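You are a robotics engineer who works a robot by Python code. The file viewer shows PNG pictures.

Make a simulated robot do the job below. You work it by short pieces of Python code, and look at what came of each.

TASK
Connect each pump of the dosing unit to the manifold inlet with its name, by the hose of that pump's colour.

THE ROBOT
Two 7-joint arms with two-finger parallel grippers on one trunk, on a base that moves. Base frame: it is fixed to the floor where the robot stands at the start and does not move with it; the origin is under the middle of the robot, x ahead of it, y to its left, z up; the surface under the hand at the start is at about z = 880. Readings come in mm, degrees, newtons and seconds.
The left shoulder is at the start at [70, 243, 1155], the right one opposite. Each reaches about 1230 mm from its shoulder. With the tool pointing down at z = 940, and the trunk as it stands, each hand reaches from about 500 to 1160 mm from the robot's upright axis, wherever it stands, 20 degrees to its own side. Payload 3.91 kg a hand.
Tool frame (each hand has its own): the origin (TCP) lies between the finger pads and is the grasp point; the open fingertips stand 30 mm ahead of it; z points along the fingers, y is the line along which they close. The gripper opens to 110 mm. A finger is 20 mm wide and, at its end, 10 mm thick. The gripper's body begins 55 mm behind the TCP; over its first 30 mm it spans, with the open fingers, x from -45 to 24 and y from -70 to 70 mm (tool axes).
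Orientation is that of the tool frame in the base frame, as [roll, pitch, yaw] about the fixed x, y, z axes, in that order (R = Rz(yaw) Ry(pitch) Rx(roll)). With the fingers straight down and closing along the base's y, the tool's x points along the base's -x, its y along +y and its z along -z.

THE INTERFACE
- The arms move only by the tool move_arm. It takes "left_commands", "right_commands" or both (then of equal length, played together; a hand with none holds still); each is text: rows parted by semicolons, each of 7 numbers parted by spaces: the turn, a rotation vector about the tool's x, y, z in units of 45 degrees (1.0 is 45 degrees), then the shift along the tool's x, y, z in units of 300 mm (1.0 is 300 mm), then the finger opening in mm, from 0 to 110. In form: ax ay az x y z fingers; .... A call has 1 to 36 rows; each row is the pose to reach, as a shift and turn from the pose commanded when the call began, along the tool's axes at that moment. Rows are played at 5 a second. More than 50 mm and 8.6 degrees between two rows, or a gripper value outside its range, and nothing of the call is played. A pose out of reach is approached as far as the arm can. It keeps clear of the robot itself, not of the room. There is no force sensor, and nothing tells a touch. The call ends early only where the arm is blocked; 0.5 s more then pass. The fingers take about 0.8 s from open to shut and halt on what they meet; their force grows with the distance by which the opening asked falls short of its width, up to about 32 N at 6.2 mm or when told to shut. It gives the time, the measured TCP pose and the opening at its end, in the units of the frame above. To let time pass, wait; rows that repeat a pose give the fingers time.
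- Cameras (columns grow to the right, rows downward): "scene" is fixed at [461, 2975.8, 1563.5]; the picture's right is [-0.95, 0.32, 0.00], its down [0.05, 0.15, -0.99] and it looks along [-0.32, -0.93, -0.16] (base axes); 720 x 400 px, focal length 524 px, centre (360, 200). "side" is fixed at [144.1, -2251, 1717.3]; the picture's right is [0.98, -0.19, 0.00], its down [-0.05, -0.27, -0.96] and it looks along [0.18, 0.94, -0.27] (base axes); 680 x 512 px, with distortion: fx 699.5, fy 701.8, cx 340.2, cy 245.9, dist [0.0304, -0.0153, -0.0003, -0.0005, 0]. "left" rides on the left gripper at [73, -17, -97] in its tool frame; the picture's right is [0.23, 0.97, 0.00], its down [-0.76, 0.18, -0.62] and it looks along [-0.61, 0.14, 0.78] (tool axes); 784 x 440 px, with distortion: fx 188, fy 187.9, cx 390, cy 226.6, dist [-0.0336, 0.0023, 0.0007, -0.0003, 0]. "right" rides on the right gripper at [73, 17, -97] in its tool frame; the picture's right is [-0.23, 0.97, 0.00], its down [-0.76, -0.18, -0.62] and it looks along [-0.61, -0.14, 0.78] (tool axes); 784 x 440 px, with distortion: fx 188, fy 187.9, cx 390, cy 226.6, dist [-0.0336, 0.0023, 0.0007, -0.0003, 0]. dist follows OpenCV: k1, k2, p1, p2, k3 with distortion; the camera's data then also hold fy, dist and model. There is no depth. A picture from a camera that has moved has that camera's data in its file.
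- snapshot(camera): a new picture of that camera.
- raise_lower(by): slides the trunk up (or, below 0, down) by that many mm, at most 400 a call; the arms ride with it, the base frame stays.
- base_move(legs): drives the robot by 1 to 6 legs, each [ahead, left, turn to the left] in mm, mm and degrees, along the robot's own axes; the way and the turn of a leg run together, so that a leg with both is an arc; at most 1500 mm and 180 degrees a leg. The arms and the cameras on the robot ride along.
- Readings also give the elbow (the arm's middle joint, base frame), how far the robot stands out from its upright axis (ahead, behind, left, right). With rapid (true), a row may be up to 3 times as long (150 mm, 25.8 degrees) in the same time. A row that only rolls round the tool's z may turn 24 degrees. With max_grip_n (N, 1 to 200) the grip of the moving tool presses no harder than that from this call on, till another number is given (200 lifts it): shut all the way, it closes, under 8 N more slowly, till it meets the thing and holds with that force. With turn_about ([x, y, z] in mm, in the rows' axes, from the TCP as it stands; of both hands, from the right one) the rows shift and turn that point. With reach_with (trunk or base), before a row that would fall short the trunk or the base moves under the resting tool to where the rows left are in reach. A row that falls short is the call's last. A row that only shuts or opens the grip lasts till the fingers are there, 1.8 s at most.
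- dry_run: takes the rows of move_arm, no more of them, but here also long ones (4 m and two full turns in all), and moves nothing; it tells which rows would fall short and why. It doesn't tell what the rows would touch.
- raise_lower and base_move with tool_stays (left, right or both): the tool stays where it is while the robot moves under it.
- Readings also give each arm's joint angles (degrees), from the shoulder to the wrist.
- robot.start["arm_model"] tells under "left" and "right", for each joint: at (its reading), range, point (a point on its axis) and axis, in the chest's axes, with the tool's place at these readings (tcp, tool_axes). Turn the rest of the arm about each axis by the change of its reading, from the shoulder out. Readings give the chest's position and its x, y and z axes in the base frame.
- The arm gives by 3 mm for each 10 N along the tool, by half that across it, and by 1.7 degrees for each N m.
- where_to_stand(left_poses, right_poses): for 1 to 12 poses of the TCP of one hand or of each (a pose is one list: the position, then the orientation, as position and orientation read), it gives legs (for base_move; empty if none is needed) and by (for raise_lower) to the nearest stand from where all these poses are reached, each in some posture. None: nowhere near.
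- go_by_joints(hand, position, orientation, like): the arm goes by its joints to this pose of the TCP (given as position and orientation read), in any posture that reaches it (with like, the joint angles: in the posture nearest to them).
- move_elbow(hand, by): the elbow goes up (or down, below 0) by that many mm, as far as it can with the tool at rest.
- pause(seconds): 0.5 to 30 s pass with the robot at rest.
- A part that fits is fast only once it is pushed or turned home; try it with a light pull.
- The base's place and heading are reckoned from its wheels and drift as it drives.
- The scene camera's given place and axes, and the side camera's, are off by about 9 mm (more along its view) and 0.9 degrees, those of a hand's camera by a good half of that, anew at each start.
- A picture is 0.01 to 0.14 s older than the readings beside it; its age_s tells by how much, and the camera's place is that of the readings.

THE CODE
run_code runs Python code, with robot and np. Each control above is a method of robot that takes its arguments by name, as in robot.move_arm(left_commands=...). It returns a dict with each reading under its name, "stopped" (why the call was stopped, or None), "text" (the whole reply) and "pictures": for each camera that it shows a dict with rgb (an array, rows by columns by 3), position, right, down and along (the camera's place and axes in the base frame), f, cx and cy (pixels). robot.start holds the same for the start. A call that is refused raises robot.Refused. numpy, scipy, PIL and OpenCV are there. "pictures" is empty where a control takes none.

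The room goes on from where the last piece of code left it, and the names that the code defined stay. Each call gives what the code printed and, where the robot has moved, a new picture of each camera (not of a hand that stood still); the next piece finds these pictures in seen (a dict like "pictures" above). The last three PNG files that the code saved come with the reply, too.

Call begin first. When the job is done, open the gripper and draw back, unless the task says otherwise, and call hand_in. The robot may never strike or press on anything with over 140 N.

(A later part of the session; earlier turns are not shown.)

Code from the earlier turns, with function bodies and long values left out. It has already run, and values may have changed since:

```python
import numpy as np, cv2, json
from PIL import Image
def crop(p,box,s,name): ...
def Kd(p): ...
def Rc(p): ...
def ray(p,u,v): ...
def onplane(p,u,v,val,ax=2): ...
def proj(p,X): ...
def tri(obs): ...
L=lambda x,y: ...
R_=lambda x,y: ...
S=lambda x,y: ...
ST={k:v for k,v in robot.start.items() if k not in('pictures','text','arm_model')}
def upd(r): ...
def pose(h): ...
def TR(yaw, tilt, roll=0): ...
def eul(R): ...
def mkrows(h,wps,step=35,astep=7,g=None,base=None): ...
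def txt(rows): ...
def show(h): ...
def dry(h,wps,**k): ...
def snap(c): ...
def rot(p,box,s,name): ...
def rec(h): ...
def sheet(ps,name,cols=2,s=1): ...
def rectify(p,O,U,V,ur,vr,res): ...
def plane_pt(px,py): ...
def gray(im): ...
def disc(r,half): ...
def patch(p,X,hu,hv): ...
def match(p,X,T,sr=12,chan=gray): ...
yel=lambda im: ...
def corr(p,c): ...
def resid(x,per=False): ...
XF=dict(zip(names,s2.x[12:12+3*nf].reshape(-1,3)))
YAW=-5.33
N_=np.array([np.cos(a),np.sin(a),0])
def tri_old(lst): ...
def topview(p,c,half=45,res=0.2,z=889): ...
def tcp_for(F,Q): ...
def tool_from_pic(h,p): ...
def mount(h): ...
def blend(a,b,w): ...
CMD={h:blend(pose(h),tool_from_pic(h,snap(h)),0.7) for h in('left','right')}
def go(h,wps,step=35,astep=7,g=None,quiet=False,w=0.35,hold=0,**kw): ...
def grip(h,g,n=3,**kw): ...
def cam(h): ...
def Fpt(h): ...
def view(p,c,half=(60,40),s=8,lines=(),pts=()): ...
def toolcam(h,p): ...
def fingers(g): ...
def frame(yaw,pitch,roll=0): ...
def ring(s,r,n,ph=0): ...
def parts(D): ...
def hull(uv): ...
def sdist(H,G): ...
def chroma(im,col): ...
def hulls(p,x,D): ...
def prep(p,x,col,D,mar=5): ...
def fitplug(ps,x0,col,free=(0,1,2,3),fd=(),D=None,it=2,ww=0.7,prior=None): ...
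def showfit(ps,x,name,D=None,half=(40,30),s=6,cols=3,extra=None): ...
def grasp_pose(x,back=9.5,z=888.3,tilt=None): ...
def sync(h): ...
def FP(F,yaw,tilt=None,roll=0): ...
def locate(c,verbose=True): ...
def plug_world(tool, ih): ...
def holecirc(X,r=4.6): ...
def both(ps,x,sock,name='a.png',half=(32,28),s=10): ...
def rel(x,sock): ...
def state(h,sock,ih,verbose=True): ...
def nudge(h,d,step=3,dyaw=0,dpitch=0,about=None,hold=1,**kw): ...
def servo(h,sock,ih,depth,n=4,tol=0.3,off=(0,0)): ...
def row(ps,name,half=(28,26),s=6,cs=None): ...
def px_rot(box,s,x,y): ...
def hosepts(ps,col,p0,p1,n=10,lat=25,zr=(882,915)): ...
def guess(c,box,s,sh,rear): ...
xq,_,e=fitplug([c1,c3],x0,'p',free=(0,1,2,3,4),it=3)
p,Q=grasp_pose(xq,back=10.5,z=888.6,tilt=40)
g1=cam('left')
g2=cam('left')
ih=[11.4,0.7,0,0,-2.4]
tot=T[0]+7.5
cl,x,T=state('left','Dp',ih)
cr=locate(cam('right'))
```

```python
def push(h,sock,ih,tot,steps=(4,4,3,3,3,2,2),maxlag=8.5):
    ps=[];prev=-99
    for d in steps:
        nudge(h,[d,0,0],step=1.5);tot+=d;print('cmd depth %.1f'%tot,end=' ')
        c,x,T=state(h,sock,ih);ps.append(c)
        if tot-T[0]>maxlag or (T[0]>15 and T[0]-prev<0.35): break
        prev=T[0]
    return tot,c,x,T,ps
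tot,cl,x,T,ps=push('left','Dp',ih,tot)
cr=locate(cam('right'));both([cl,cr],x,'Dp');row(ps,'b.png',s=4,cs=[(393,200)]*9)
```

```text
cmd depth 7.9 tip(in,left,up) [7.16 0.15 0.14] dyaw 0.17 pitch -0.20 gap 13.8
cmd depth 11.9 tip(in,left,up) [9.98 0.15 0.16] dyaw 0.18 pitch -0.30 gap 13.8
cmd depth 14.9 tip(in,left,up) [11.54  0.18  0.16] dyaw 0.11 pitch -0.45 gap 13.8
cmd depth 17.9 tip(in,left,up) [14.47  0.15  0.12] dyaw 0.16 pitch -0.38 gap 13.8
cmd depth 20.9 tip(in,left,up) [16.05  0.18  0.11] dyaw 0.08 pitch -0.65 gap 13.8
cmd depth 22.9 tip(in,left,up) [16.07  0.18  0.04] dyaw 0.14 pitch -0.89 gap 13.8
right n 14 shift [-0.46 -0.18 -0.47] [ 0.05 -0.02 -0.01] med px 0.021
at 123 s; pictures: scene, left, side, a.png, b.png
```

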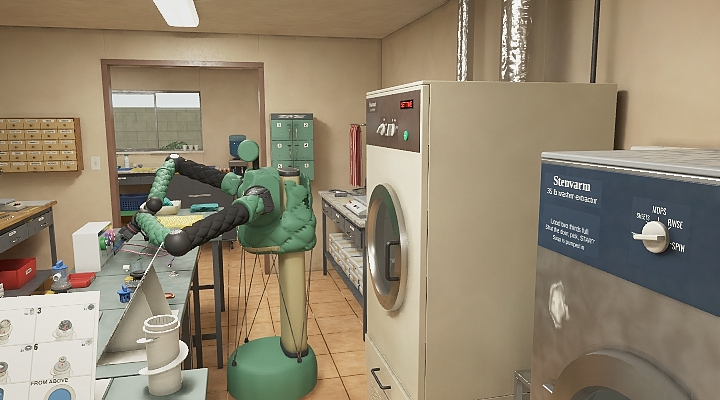

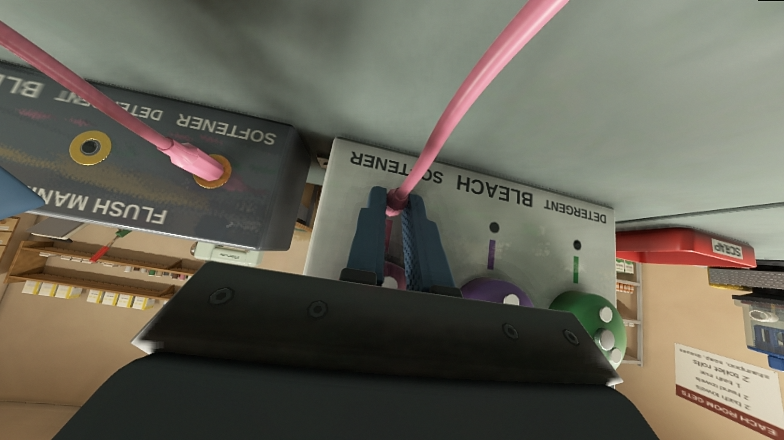

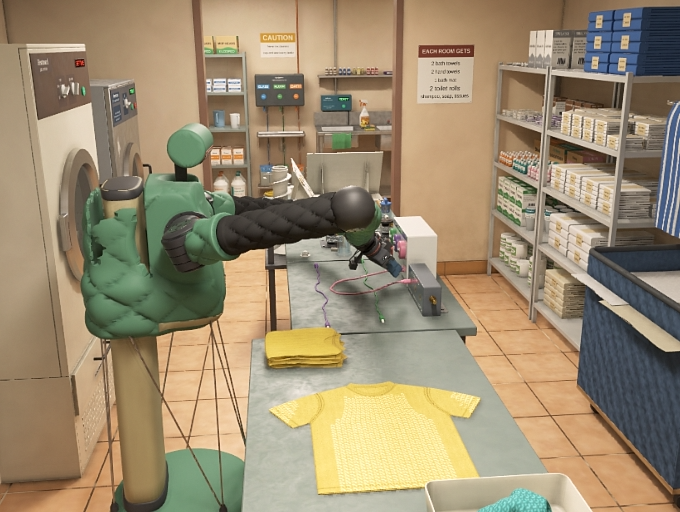

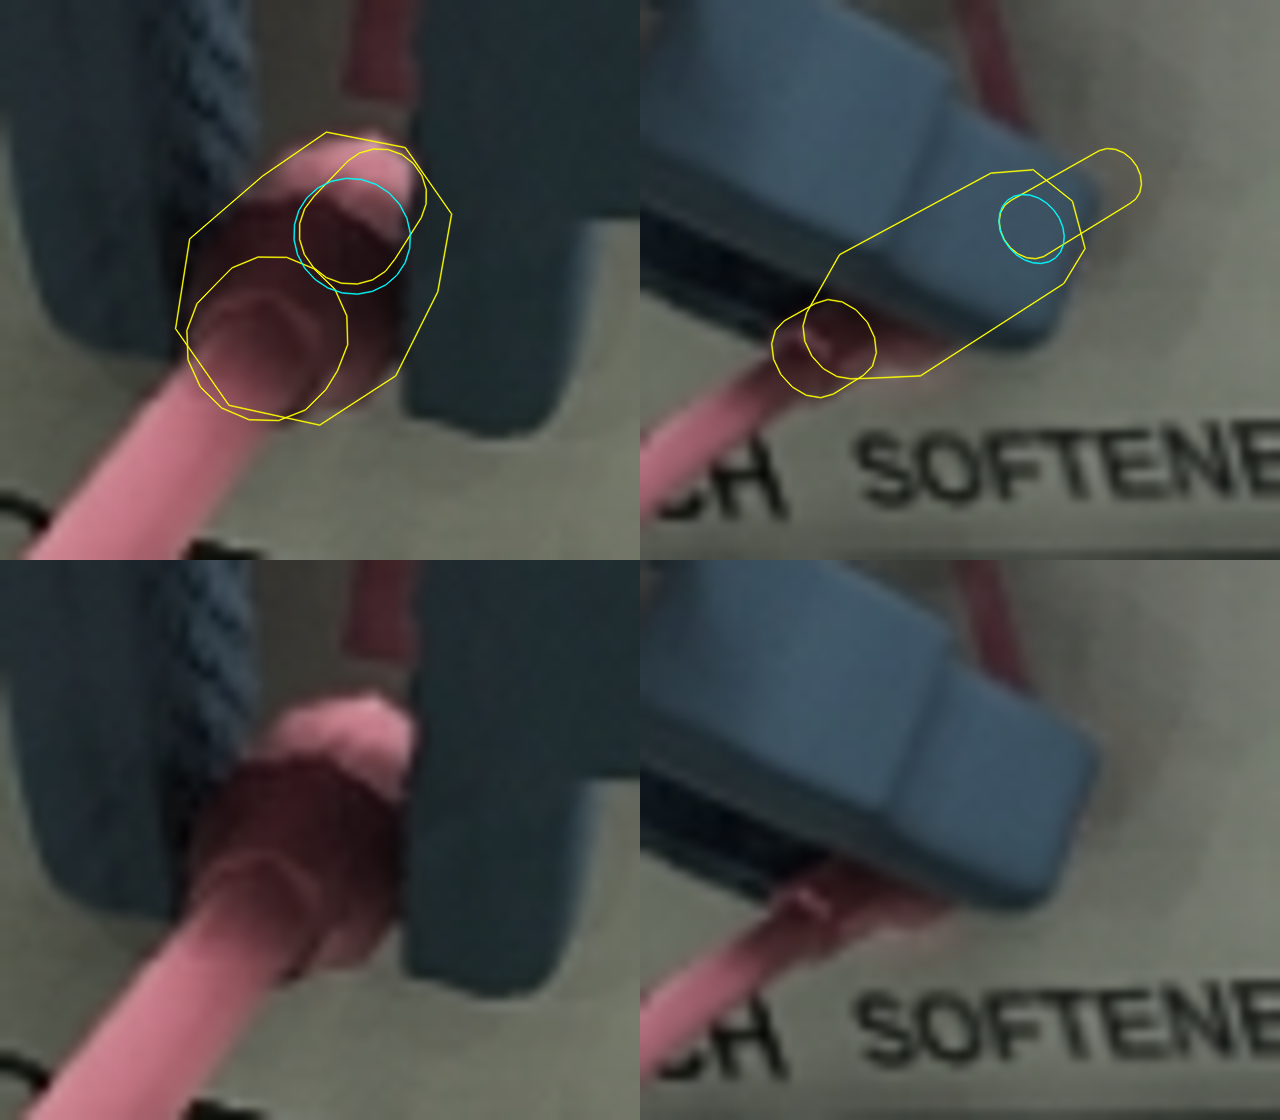

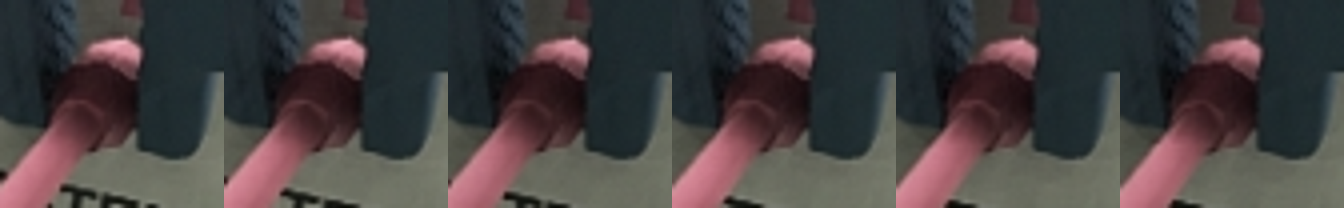

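```python
def finish(h,sock,ih,tot,seat):
    for tgt in(seat,seat-2.0,seat+3.5,seat+0.5):
        nudge(h,[tgt-tot,0,0],step=2);tot=tgt;print('cmd depth',round(tot,1),end=' ')
        state(h,sock,ih)
    grip(h,34,n=3)
    sync(h);p,Q=CMD[h]
    go(h,[(p-20*Q[:,2],Q,8),(p-20*Q[:,2]-25*N_+[0,0,25],Q,15)])
    cr=locate(cam('right'));cl=locate(cam('left'))
    both([cr,cl],np.r_[XF[sock],YAW,0],sock)
finish('left','Dp',ih,tot,T[0])
```

```text
cmd depth 16.1 tip(in,left,up) [16.08  0.13  0.25] dyaw 0.11 pitch -0.26 gap 13.8
cmd depth 14.1 tip(in,left,up) [16.07  0.14  0.34] dyaw 0.18 pitch 0.06 gap 13.8
cmd depth 19.6 tip(in,left,up) [16.08  0.15  0.26] dyaw 0.07 pitch -0.44 gap 13.8
cmd depth 16.6 tip(in,left,up) [16.09  0.19  0.29] dyaw 0.07 pitch -0.21 gap 13.8
left gap 33.9 None
left at [750.5  98.3 990.6] err [ 1.57 -1.06  0.42] [-0.09 -0.03  0.04] gap 33.9 J [75.9, 43.6, -77.4, 124.3, -140.1, 84.3, -107.1] elb [476.3, 589.7, 1067.4]
right n 15 shift [-0.82  0.22 -0.51] [ 0.03 -0.08 -0.07] med px 0.028
left n 14 shift [-0.55 -0.67 -0.14] [ 0.04  0.01 -0.06] med px 0.025
at 129 s; pictures: scene, left, side, a.png
```

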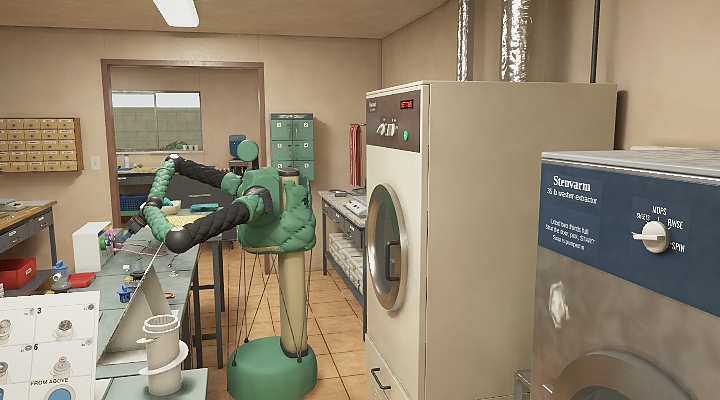

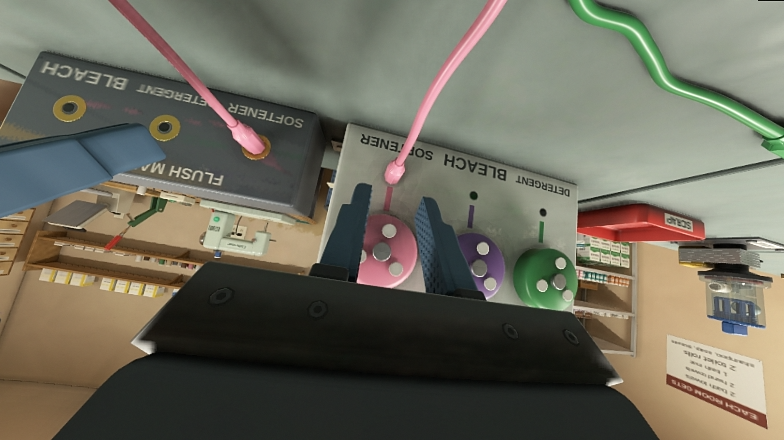

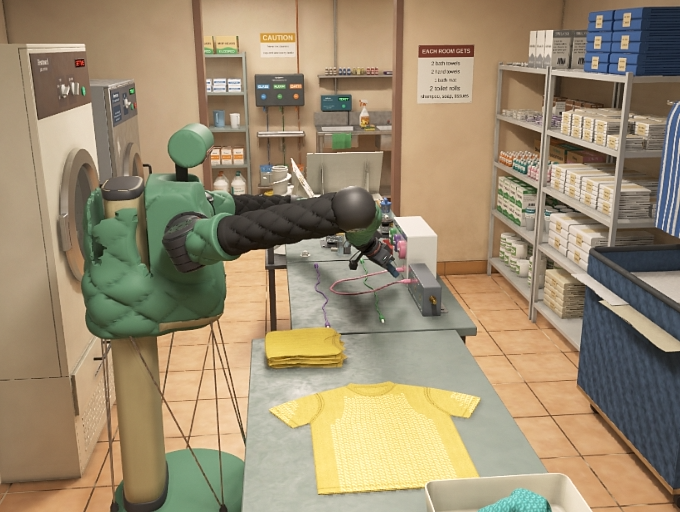

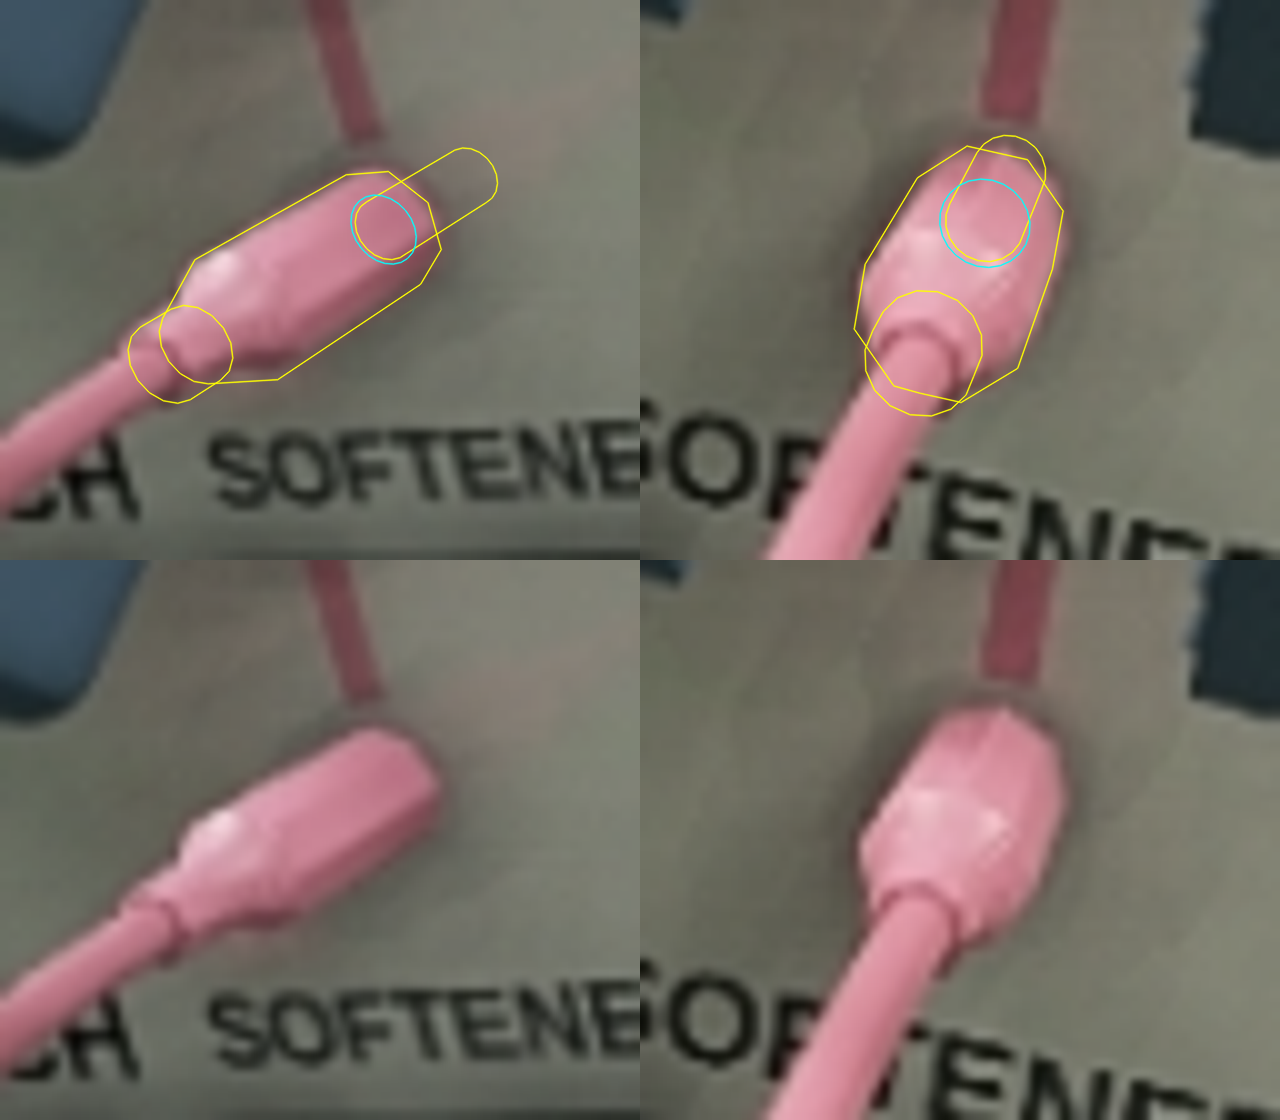

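```python
sync('right');go('right',[FP([690,-120,1080],0,10)])
go('left',[FP([735,200,1010],0,30),FP([745,360,965],0,10)],g=36)
c1=locate(cam('left'))
go('left',[FP([725,360,965],60,20)])
c3=locate(cam('left'))
rot(c1,(240,40,560,260),4,'a.png')
xq,_,e=fitplug([c1,c3],[723,373,888.3,84,0,0],'g',free=(0,1,2,3,4),it=3);print(xq,e)
showfit([c1,c3],xq,'b.png',half=(36,32),s=9)
```

```text
right at [ 682.  -118.5 1111.7] err [-2.79  1.5   2.16] [ 0.39 -0.1   0.27] gap 0.0 J [125.6, 40.2, -115.5, 118.4, -76.9, 73.5, -108.2] elb [434.2, -565.6, 1399.8]
left at [738.1 360.1 993.5] err [-1.69  0.1  -1.04] [-0.  -0.  -0.2] gap 36.0 J [77.3, 62.8, -71.6, 113.0, -100.4, 91.8, -131.8] elb [344.2, 707.7, 1116.0]
left n 7 shift [0.24 0.84 1.06] [-0.03 -0.02 -0.02] med px 0.023
left at [720.2 350.  995.5] err [ 0.33 -1.11  2.31] [ 0.21 -0.23 -0.13] gap 36.0 J [78.0, 58.7, -73.3, 117.0, -112.0, 106.8, -67.1] elb [375.5, 687.7, 1111.1]
few features 1
[725.6  364.58 887.97  81.54  -3.99   0.  ] 0.09816895263189263
at 136 s; pictures: scene, right, left, side, a.png, b.png
```

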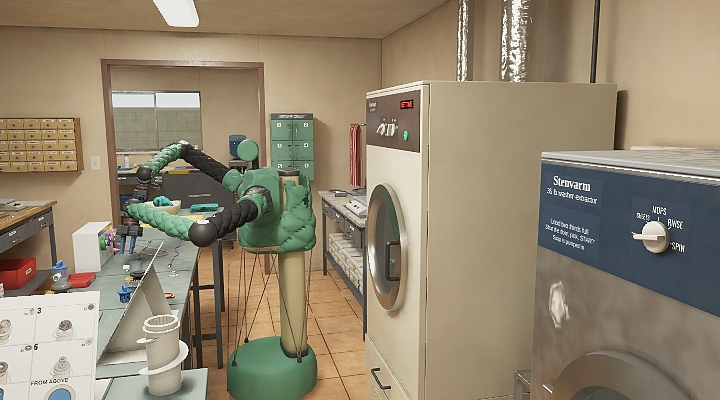

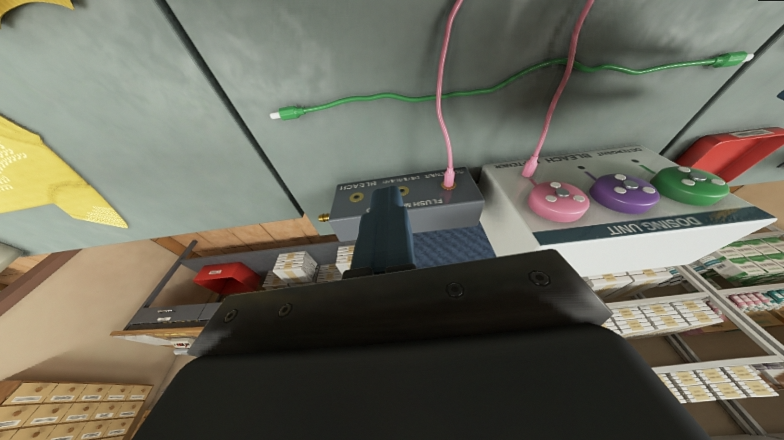

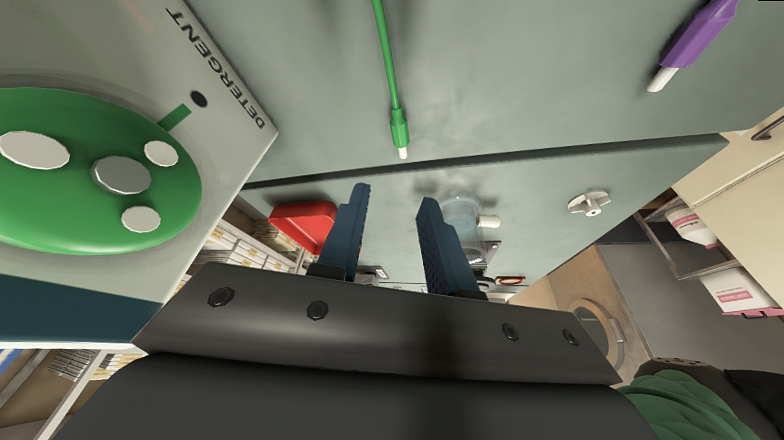

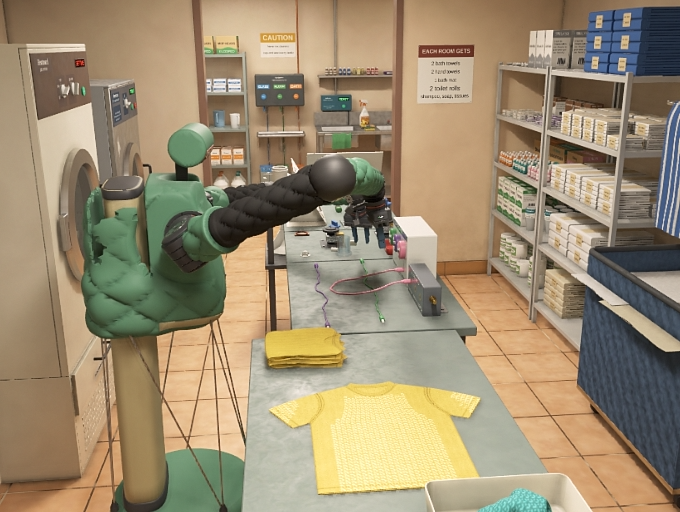

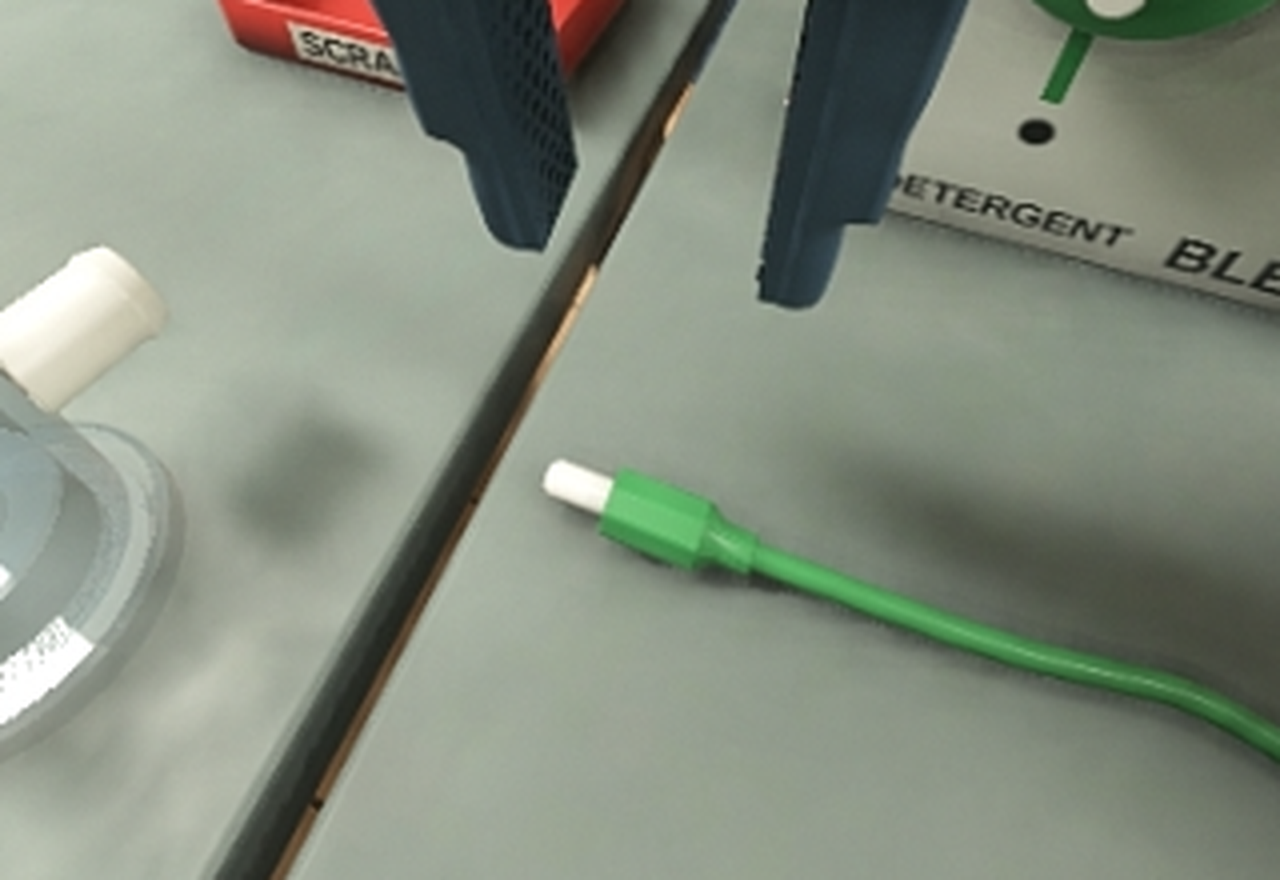

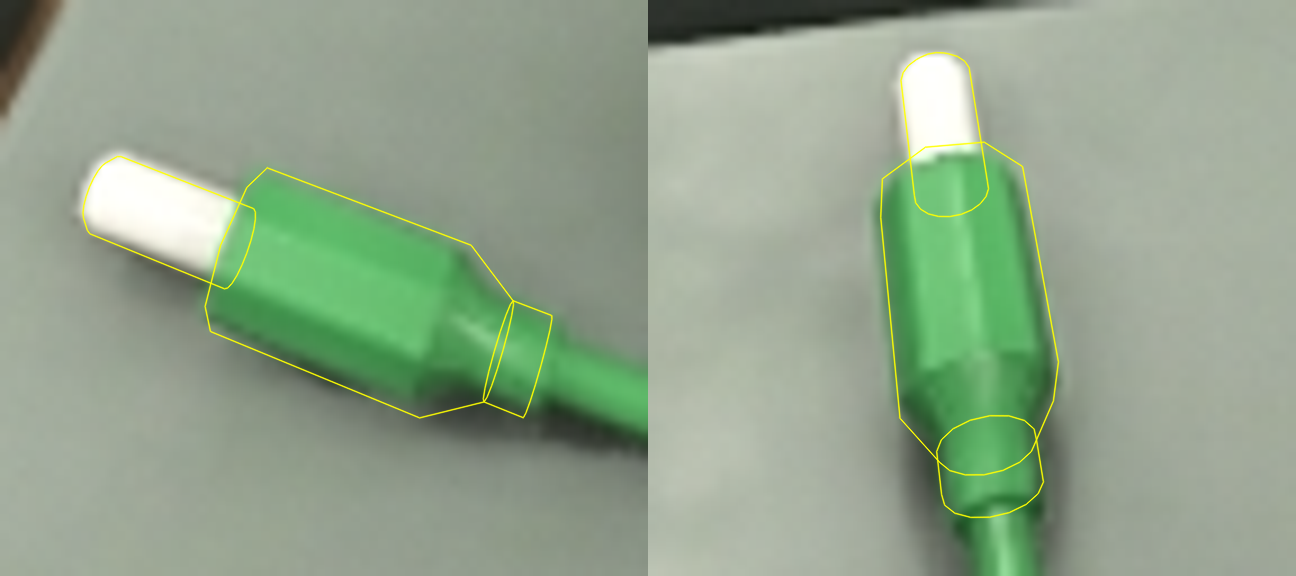

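```python
xq[2]=888;xq[4]=0
xq,_,e=fitplug([c1,c3],xq,'g',free=(0,1,3));print(xq,e)
p,Q=grasp_pose(xq,back=10.5,z=888.6)
sync('left')
dry('left',[(p+[0,0,70],Q),(p,Q)])
go('left',[(p+[0,0,70],Q),(p+[0,0,22],Q,12)],g=32,astep=4)
c4=cam('left');showfit([c4],xq,'b.png',half=(70,50),s=8)
```

```text
[725.65 364.92 888.    82.45   0.     0.  ] 0.10164204038870502
every row is in reach
left at [722.8 334.2 934.1] err [ 1.16 -0.41  1.21] [-0.06  0.31  0.22] gap 31.9 J [101.3, 48.0, -113.1, 113.5, -111.9, 108.9, -33.9] elb [450.0, 620.1, 1223.4]
at 138 s; pictures: scene, left, side, b.png
```

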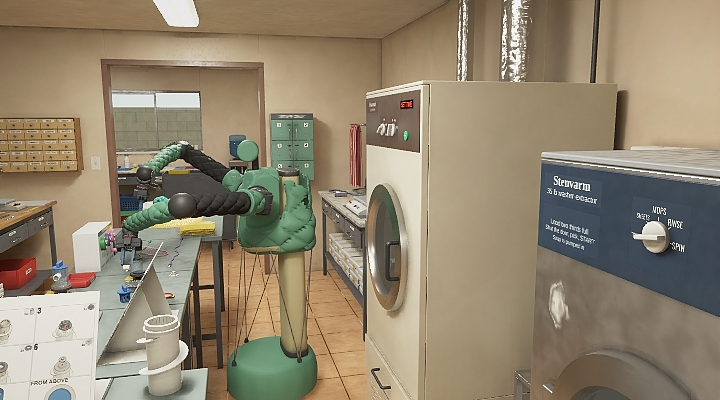

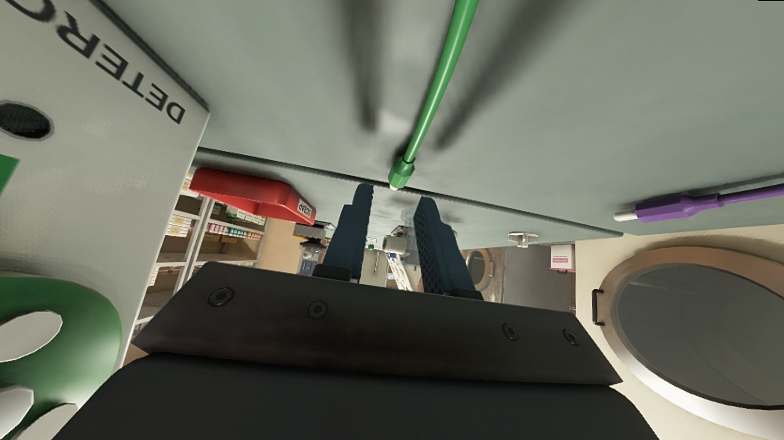

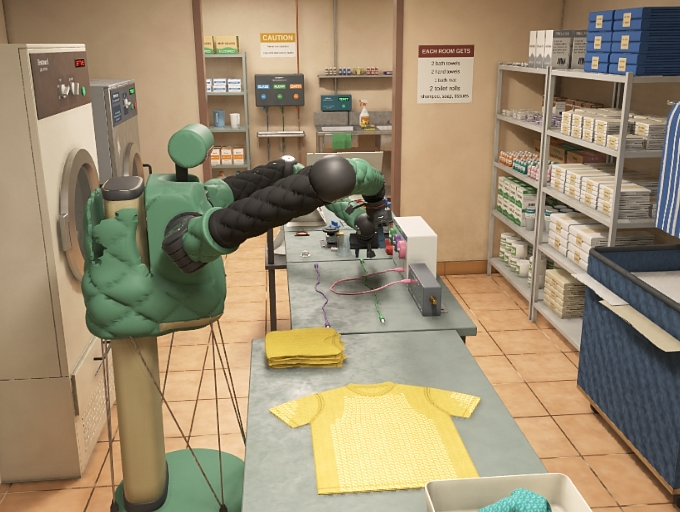

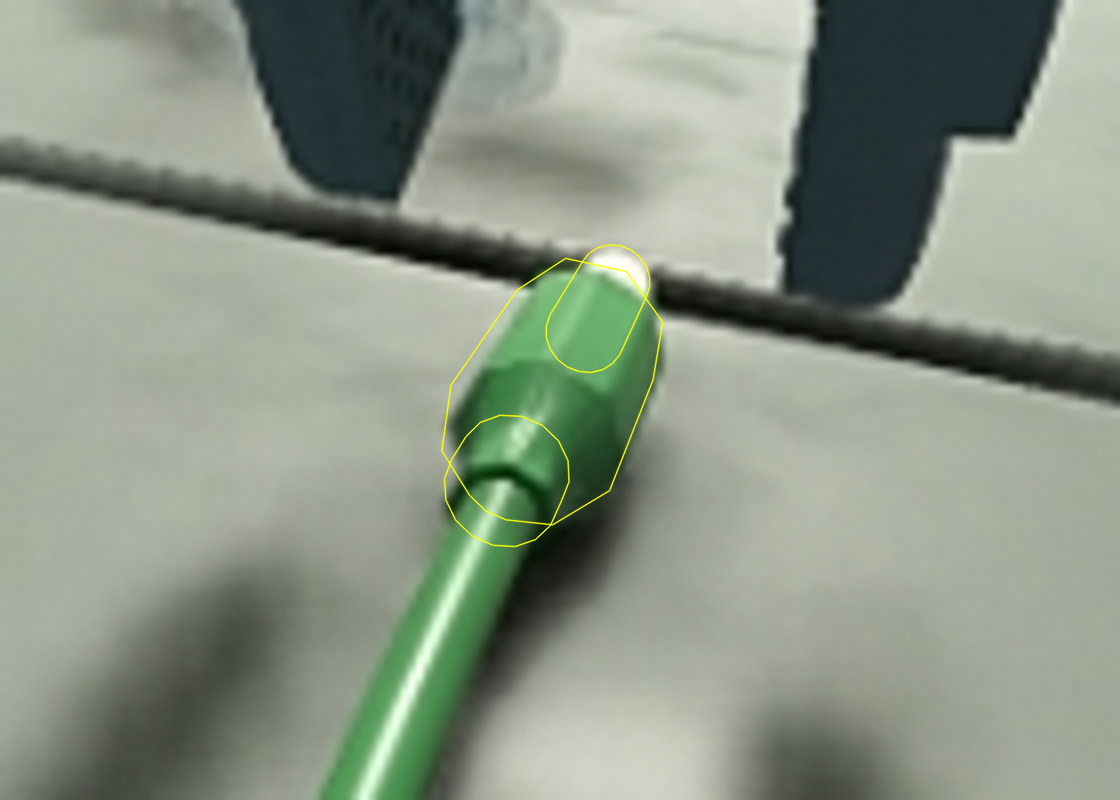

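```python
def pick(h,p,Q,lift=40):
    sync(h);go(h,[(p+[0,0,6],Q,6)])
    sync(h);go(h,[(p,Q,3)])
    grip(h,0,n=2)
    g1=cam(h);print('F',g1['tool'][0]+30*g1['tool'][1][:,2],'aim',p+30*Q[:,2])
    go(h,[(CMD[h][0]+[0,0,lift],None,10)])
    g2=cam(h)
    Image.fromarray(np.hstack([view(g1,(390,200),(45,45),7),view(g2,(390,200),(45,45),7)])).save('b.png')
pick('left',p,Q)
if ST['left_finger_gap']>12:
    go('left',[FP([735,335,935],55),FP([755,305,935],25),FP(XF['Dg']-48*N_,YAW)],step=12,astep=4)
```

```text
left at [719.7 336.4 916. ] err [-1.94  1.79 -0.89] [ 0.16 -0.32  0.18] gap 31.9 J [103.3, 47.0, -117.7, 113.8, -111.6, 105.9, -31.8] elb [453.5, 615.1, 1234.9]
left at [720.8 334.5 911.7] err [-0.84 -0.11  0.81] [-0.31 -0.03 -0.41] gap 31.9 J [103.0, 47.0, -117.7, 113.7, -111.8, 105.2, -32.3] elb [456.7, 614.9, 1230.7]
left gap 14.3 None
F [724.34 353.8  889.32] aim [724.27 354.51 888.6 ]
left at [720.6 334.4 951. ] err [-0.74 -0.17 -0.18] [-0.19  0.05 -0.3 ] gap 14.3 J [105.4, 47.8, -116.1, 114.4, -109.8, 107.4, -34.0] elb [449.8, 621.0, 1246.8]
left at [768.8 278.6 951.1] err [ 0.03  0.54 -1.09] [ 0.06 -0.11  0.2 ] gap 14.3 J [110.9, 58.2, -122.5, 122.3, -132.1, 53.9, -103.6] elb [368.1, 683.2, 1253.1]
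at 147 s; pictures: scene, left, side, b.png
```

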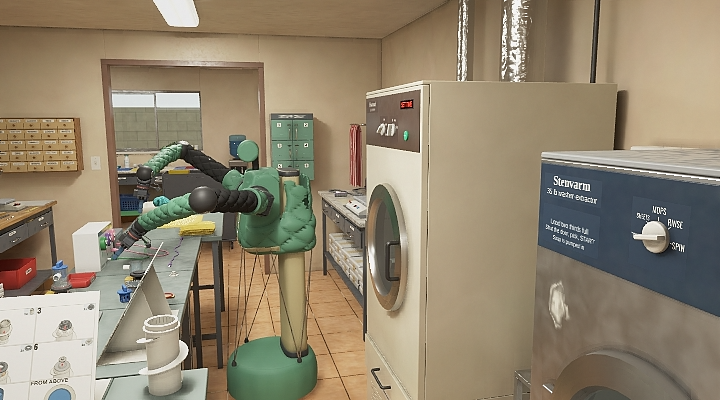

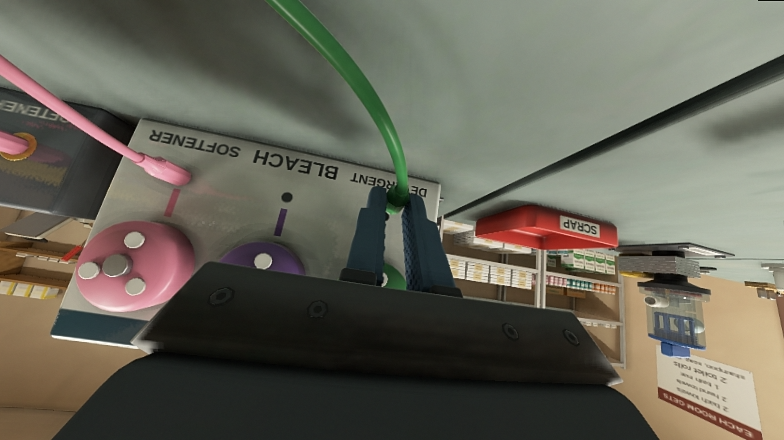

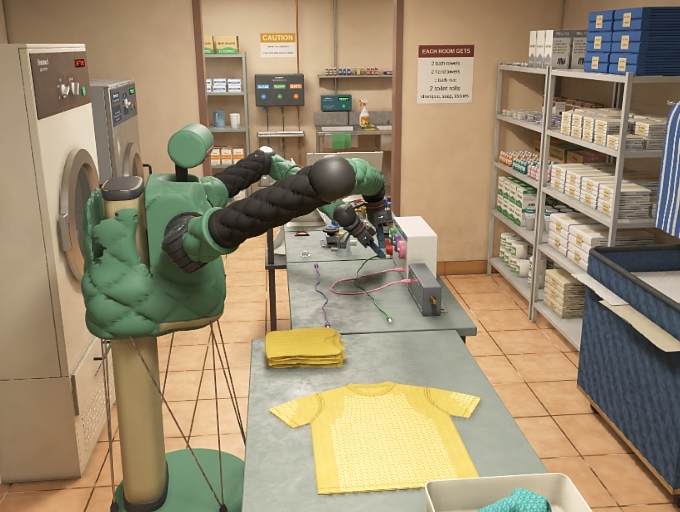

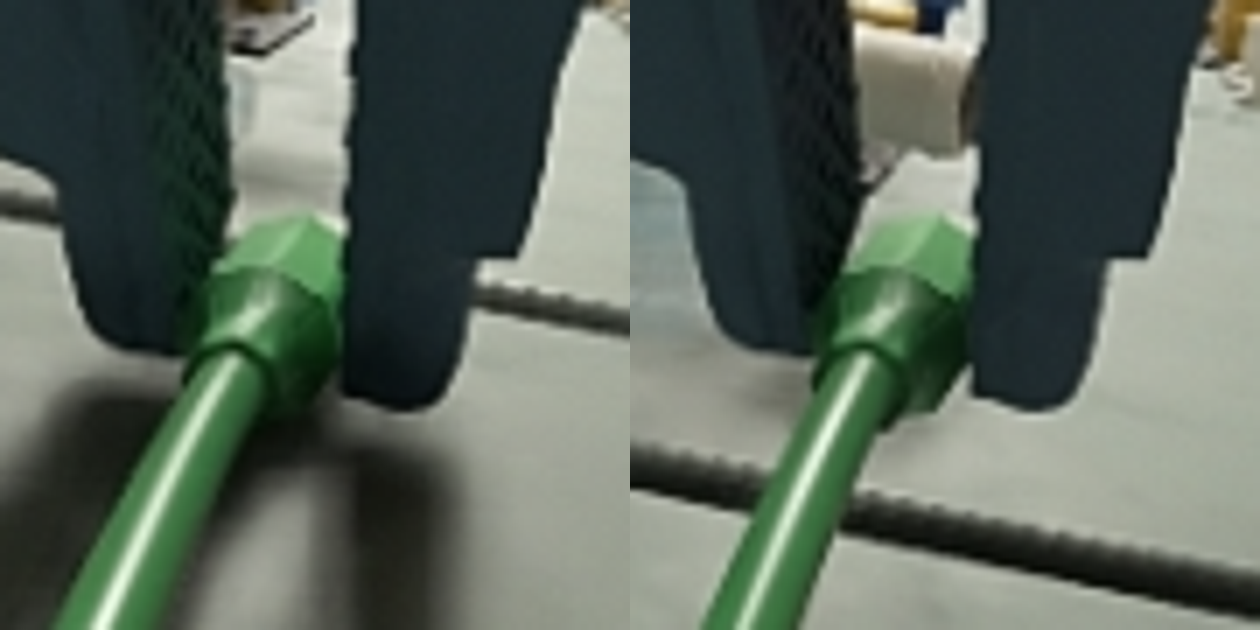

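```python
sync('right')
go('right',[FP([740,90,1030],15),FP([765,115,968],15)],g=0)
cl=locate(cam('left'));cr=locate(cam('right'))
ih=[11.2,0.75,-1.2,0,0]
x=plug_world(cl['tool'],ih);rel(x,'Dg');both([cl,cr],x,'Dg')
```

```text
right at [746.9 106.6 989.8] err [ 1.29 -3.2  -0.49] [-0.12 -0.14 -0.13] gap 0.0 J [113.9, 17.6, -118.3, 114.3, -124.8, 59.1, -82.5] elb [558.6, -375.6, 1361.1]
left n 5 shift [-0.25  0.39  0.44] [-0.   -0.01  0.01] med px 0.017
right n 15 shift [-0.38  0.12 -0.36] [ 0.1  -0.1  -0.01] med px 0.023
shoulder(in,left,up) [-36.31   1.59  -1.53] tip [-19.81   1.63  -1.55] dyaw 0.1 pitch -0.1
at 151 s; pictures: scene, right, side, a.png
```

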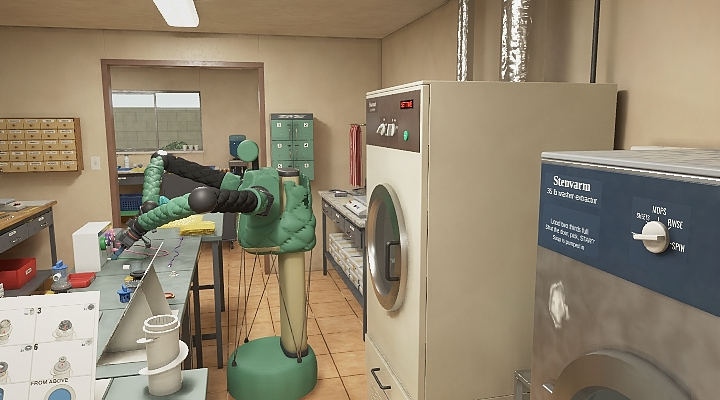

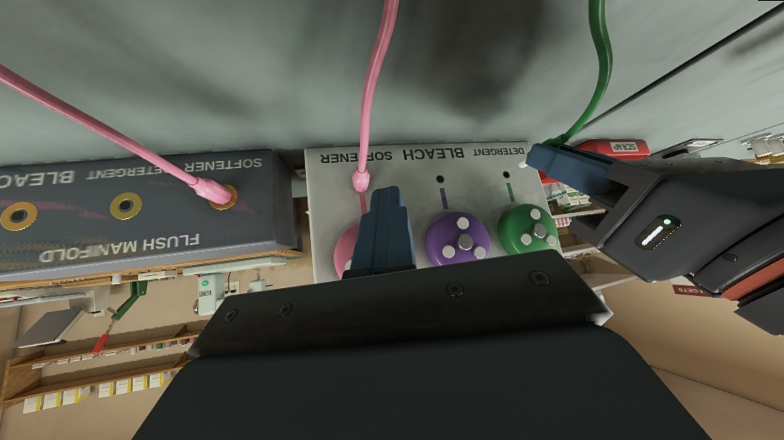

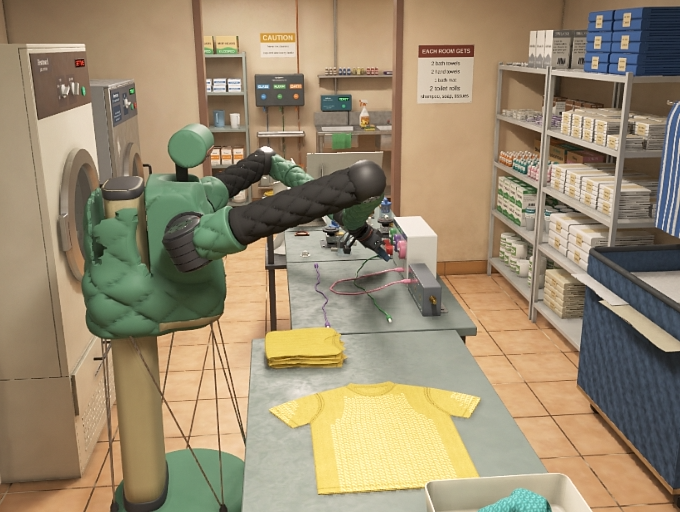

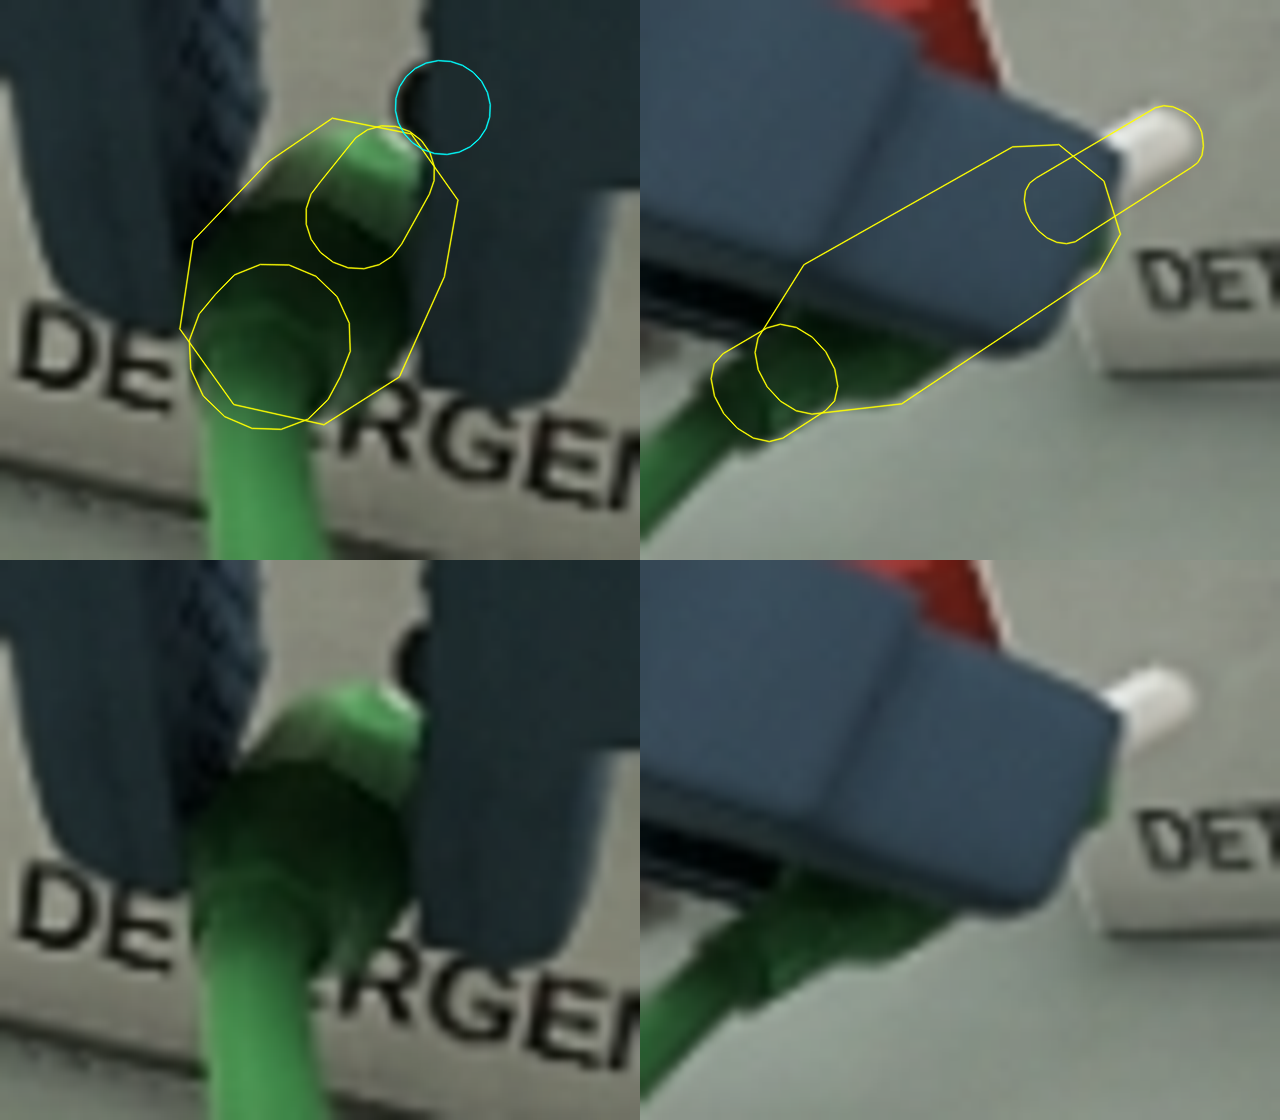

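```python
def start_in(h,o,sock,ih):
    c,x,T=servo(h,sock,ih,-3.0,tol=0.45)
    co=locate(cam(o));both([c,co],x,sock,'b.png')
    nudge(h,[7.5,-T[1],-T[2]],step=2);tot=T[0]+7.5;print('cmd',tot)
    c,x,T=state(h,sock,ih)
    co=locate(cam(o));both([c,co],x,sock)
    return tot
ih=[10.3,0.8,-1.0,0,0]
tot=start_in('left','right','Dg',ih)
```

```text
tip(in,left,up) [-20.85   1.42  -1.08] dyaw 0.13 pitch -0.05 gap 14.3
tip(in,left,up) [-3.13  0.52 -0.07] dyaw 0.10 pitch 0.08 gap 14.3
tip(in,left,up) [-2.31 -0.4   0.1 ] dyaw 0.09 pitch -0.00 gap 14.3
right n 13 shift [-0.41  0.12 -0.36] [ 0.1  -0.1  -0.01] med px 0.024
cmd 5.187541483109511
tip(in,left,up) [ 3.85 -0.4   0.36] dyaw 0.07 pitch 0.01 gap 14.3
right n 13 shift [-0.41  0.06 -0.41] [ 0.1  -0.1  -0.01] med px 0.026
at 155 s; pictures: scene, left, side, b.png, a.png
```

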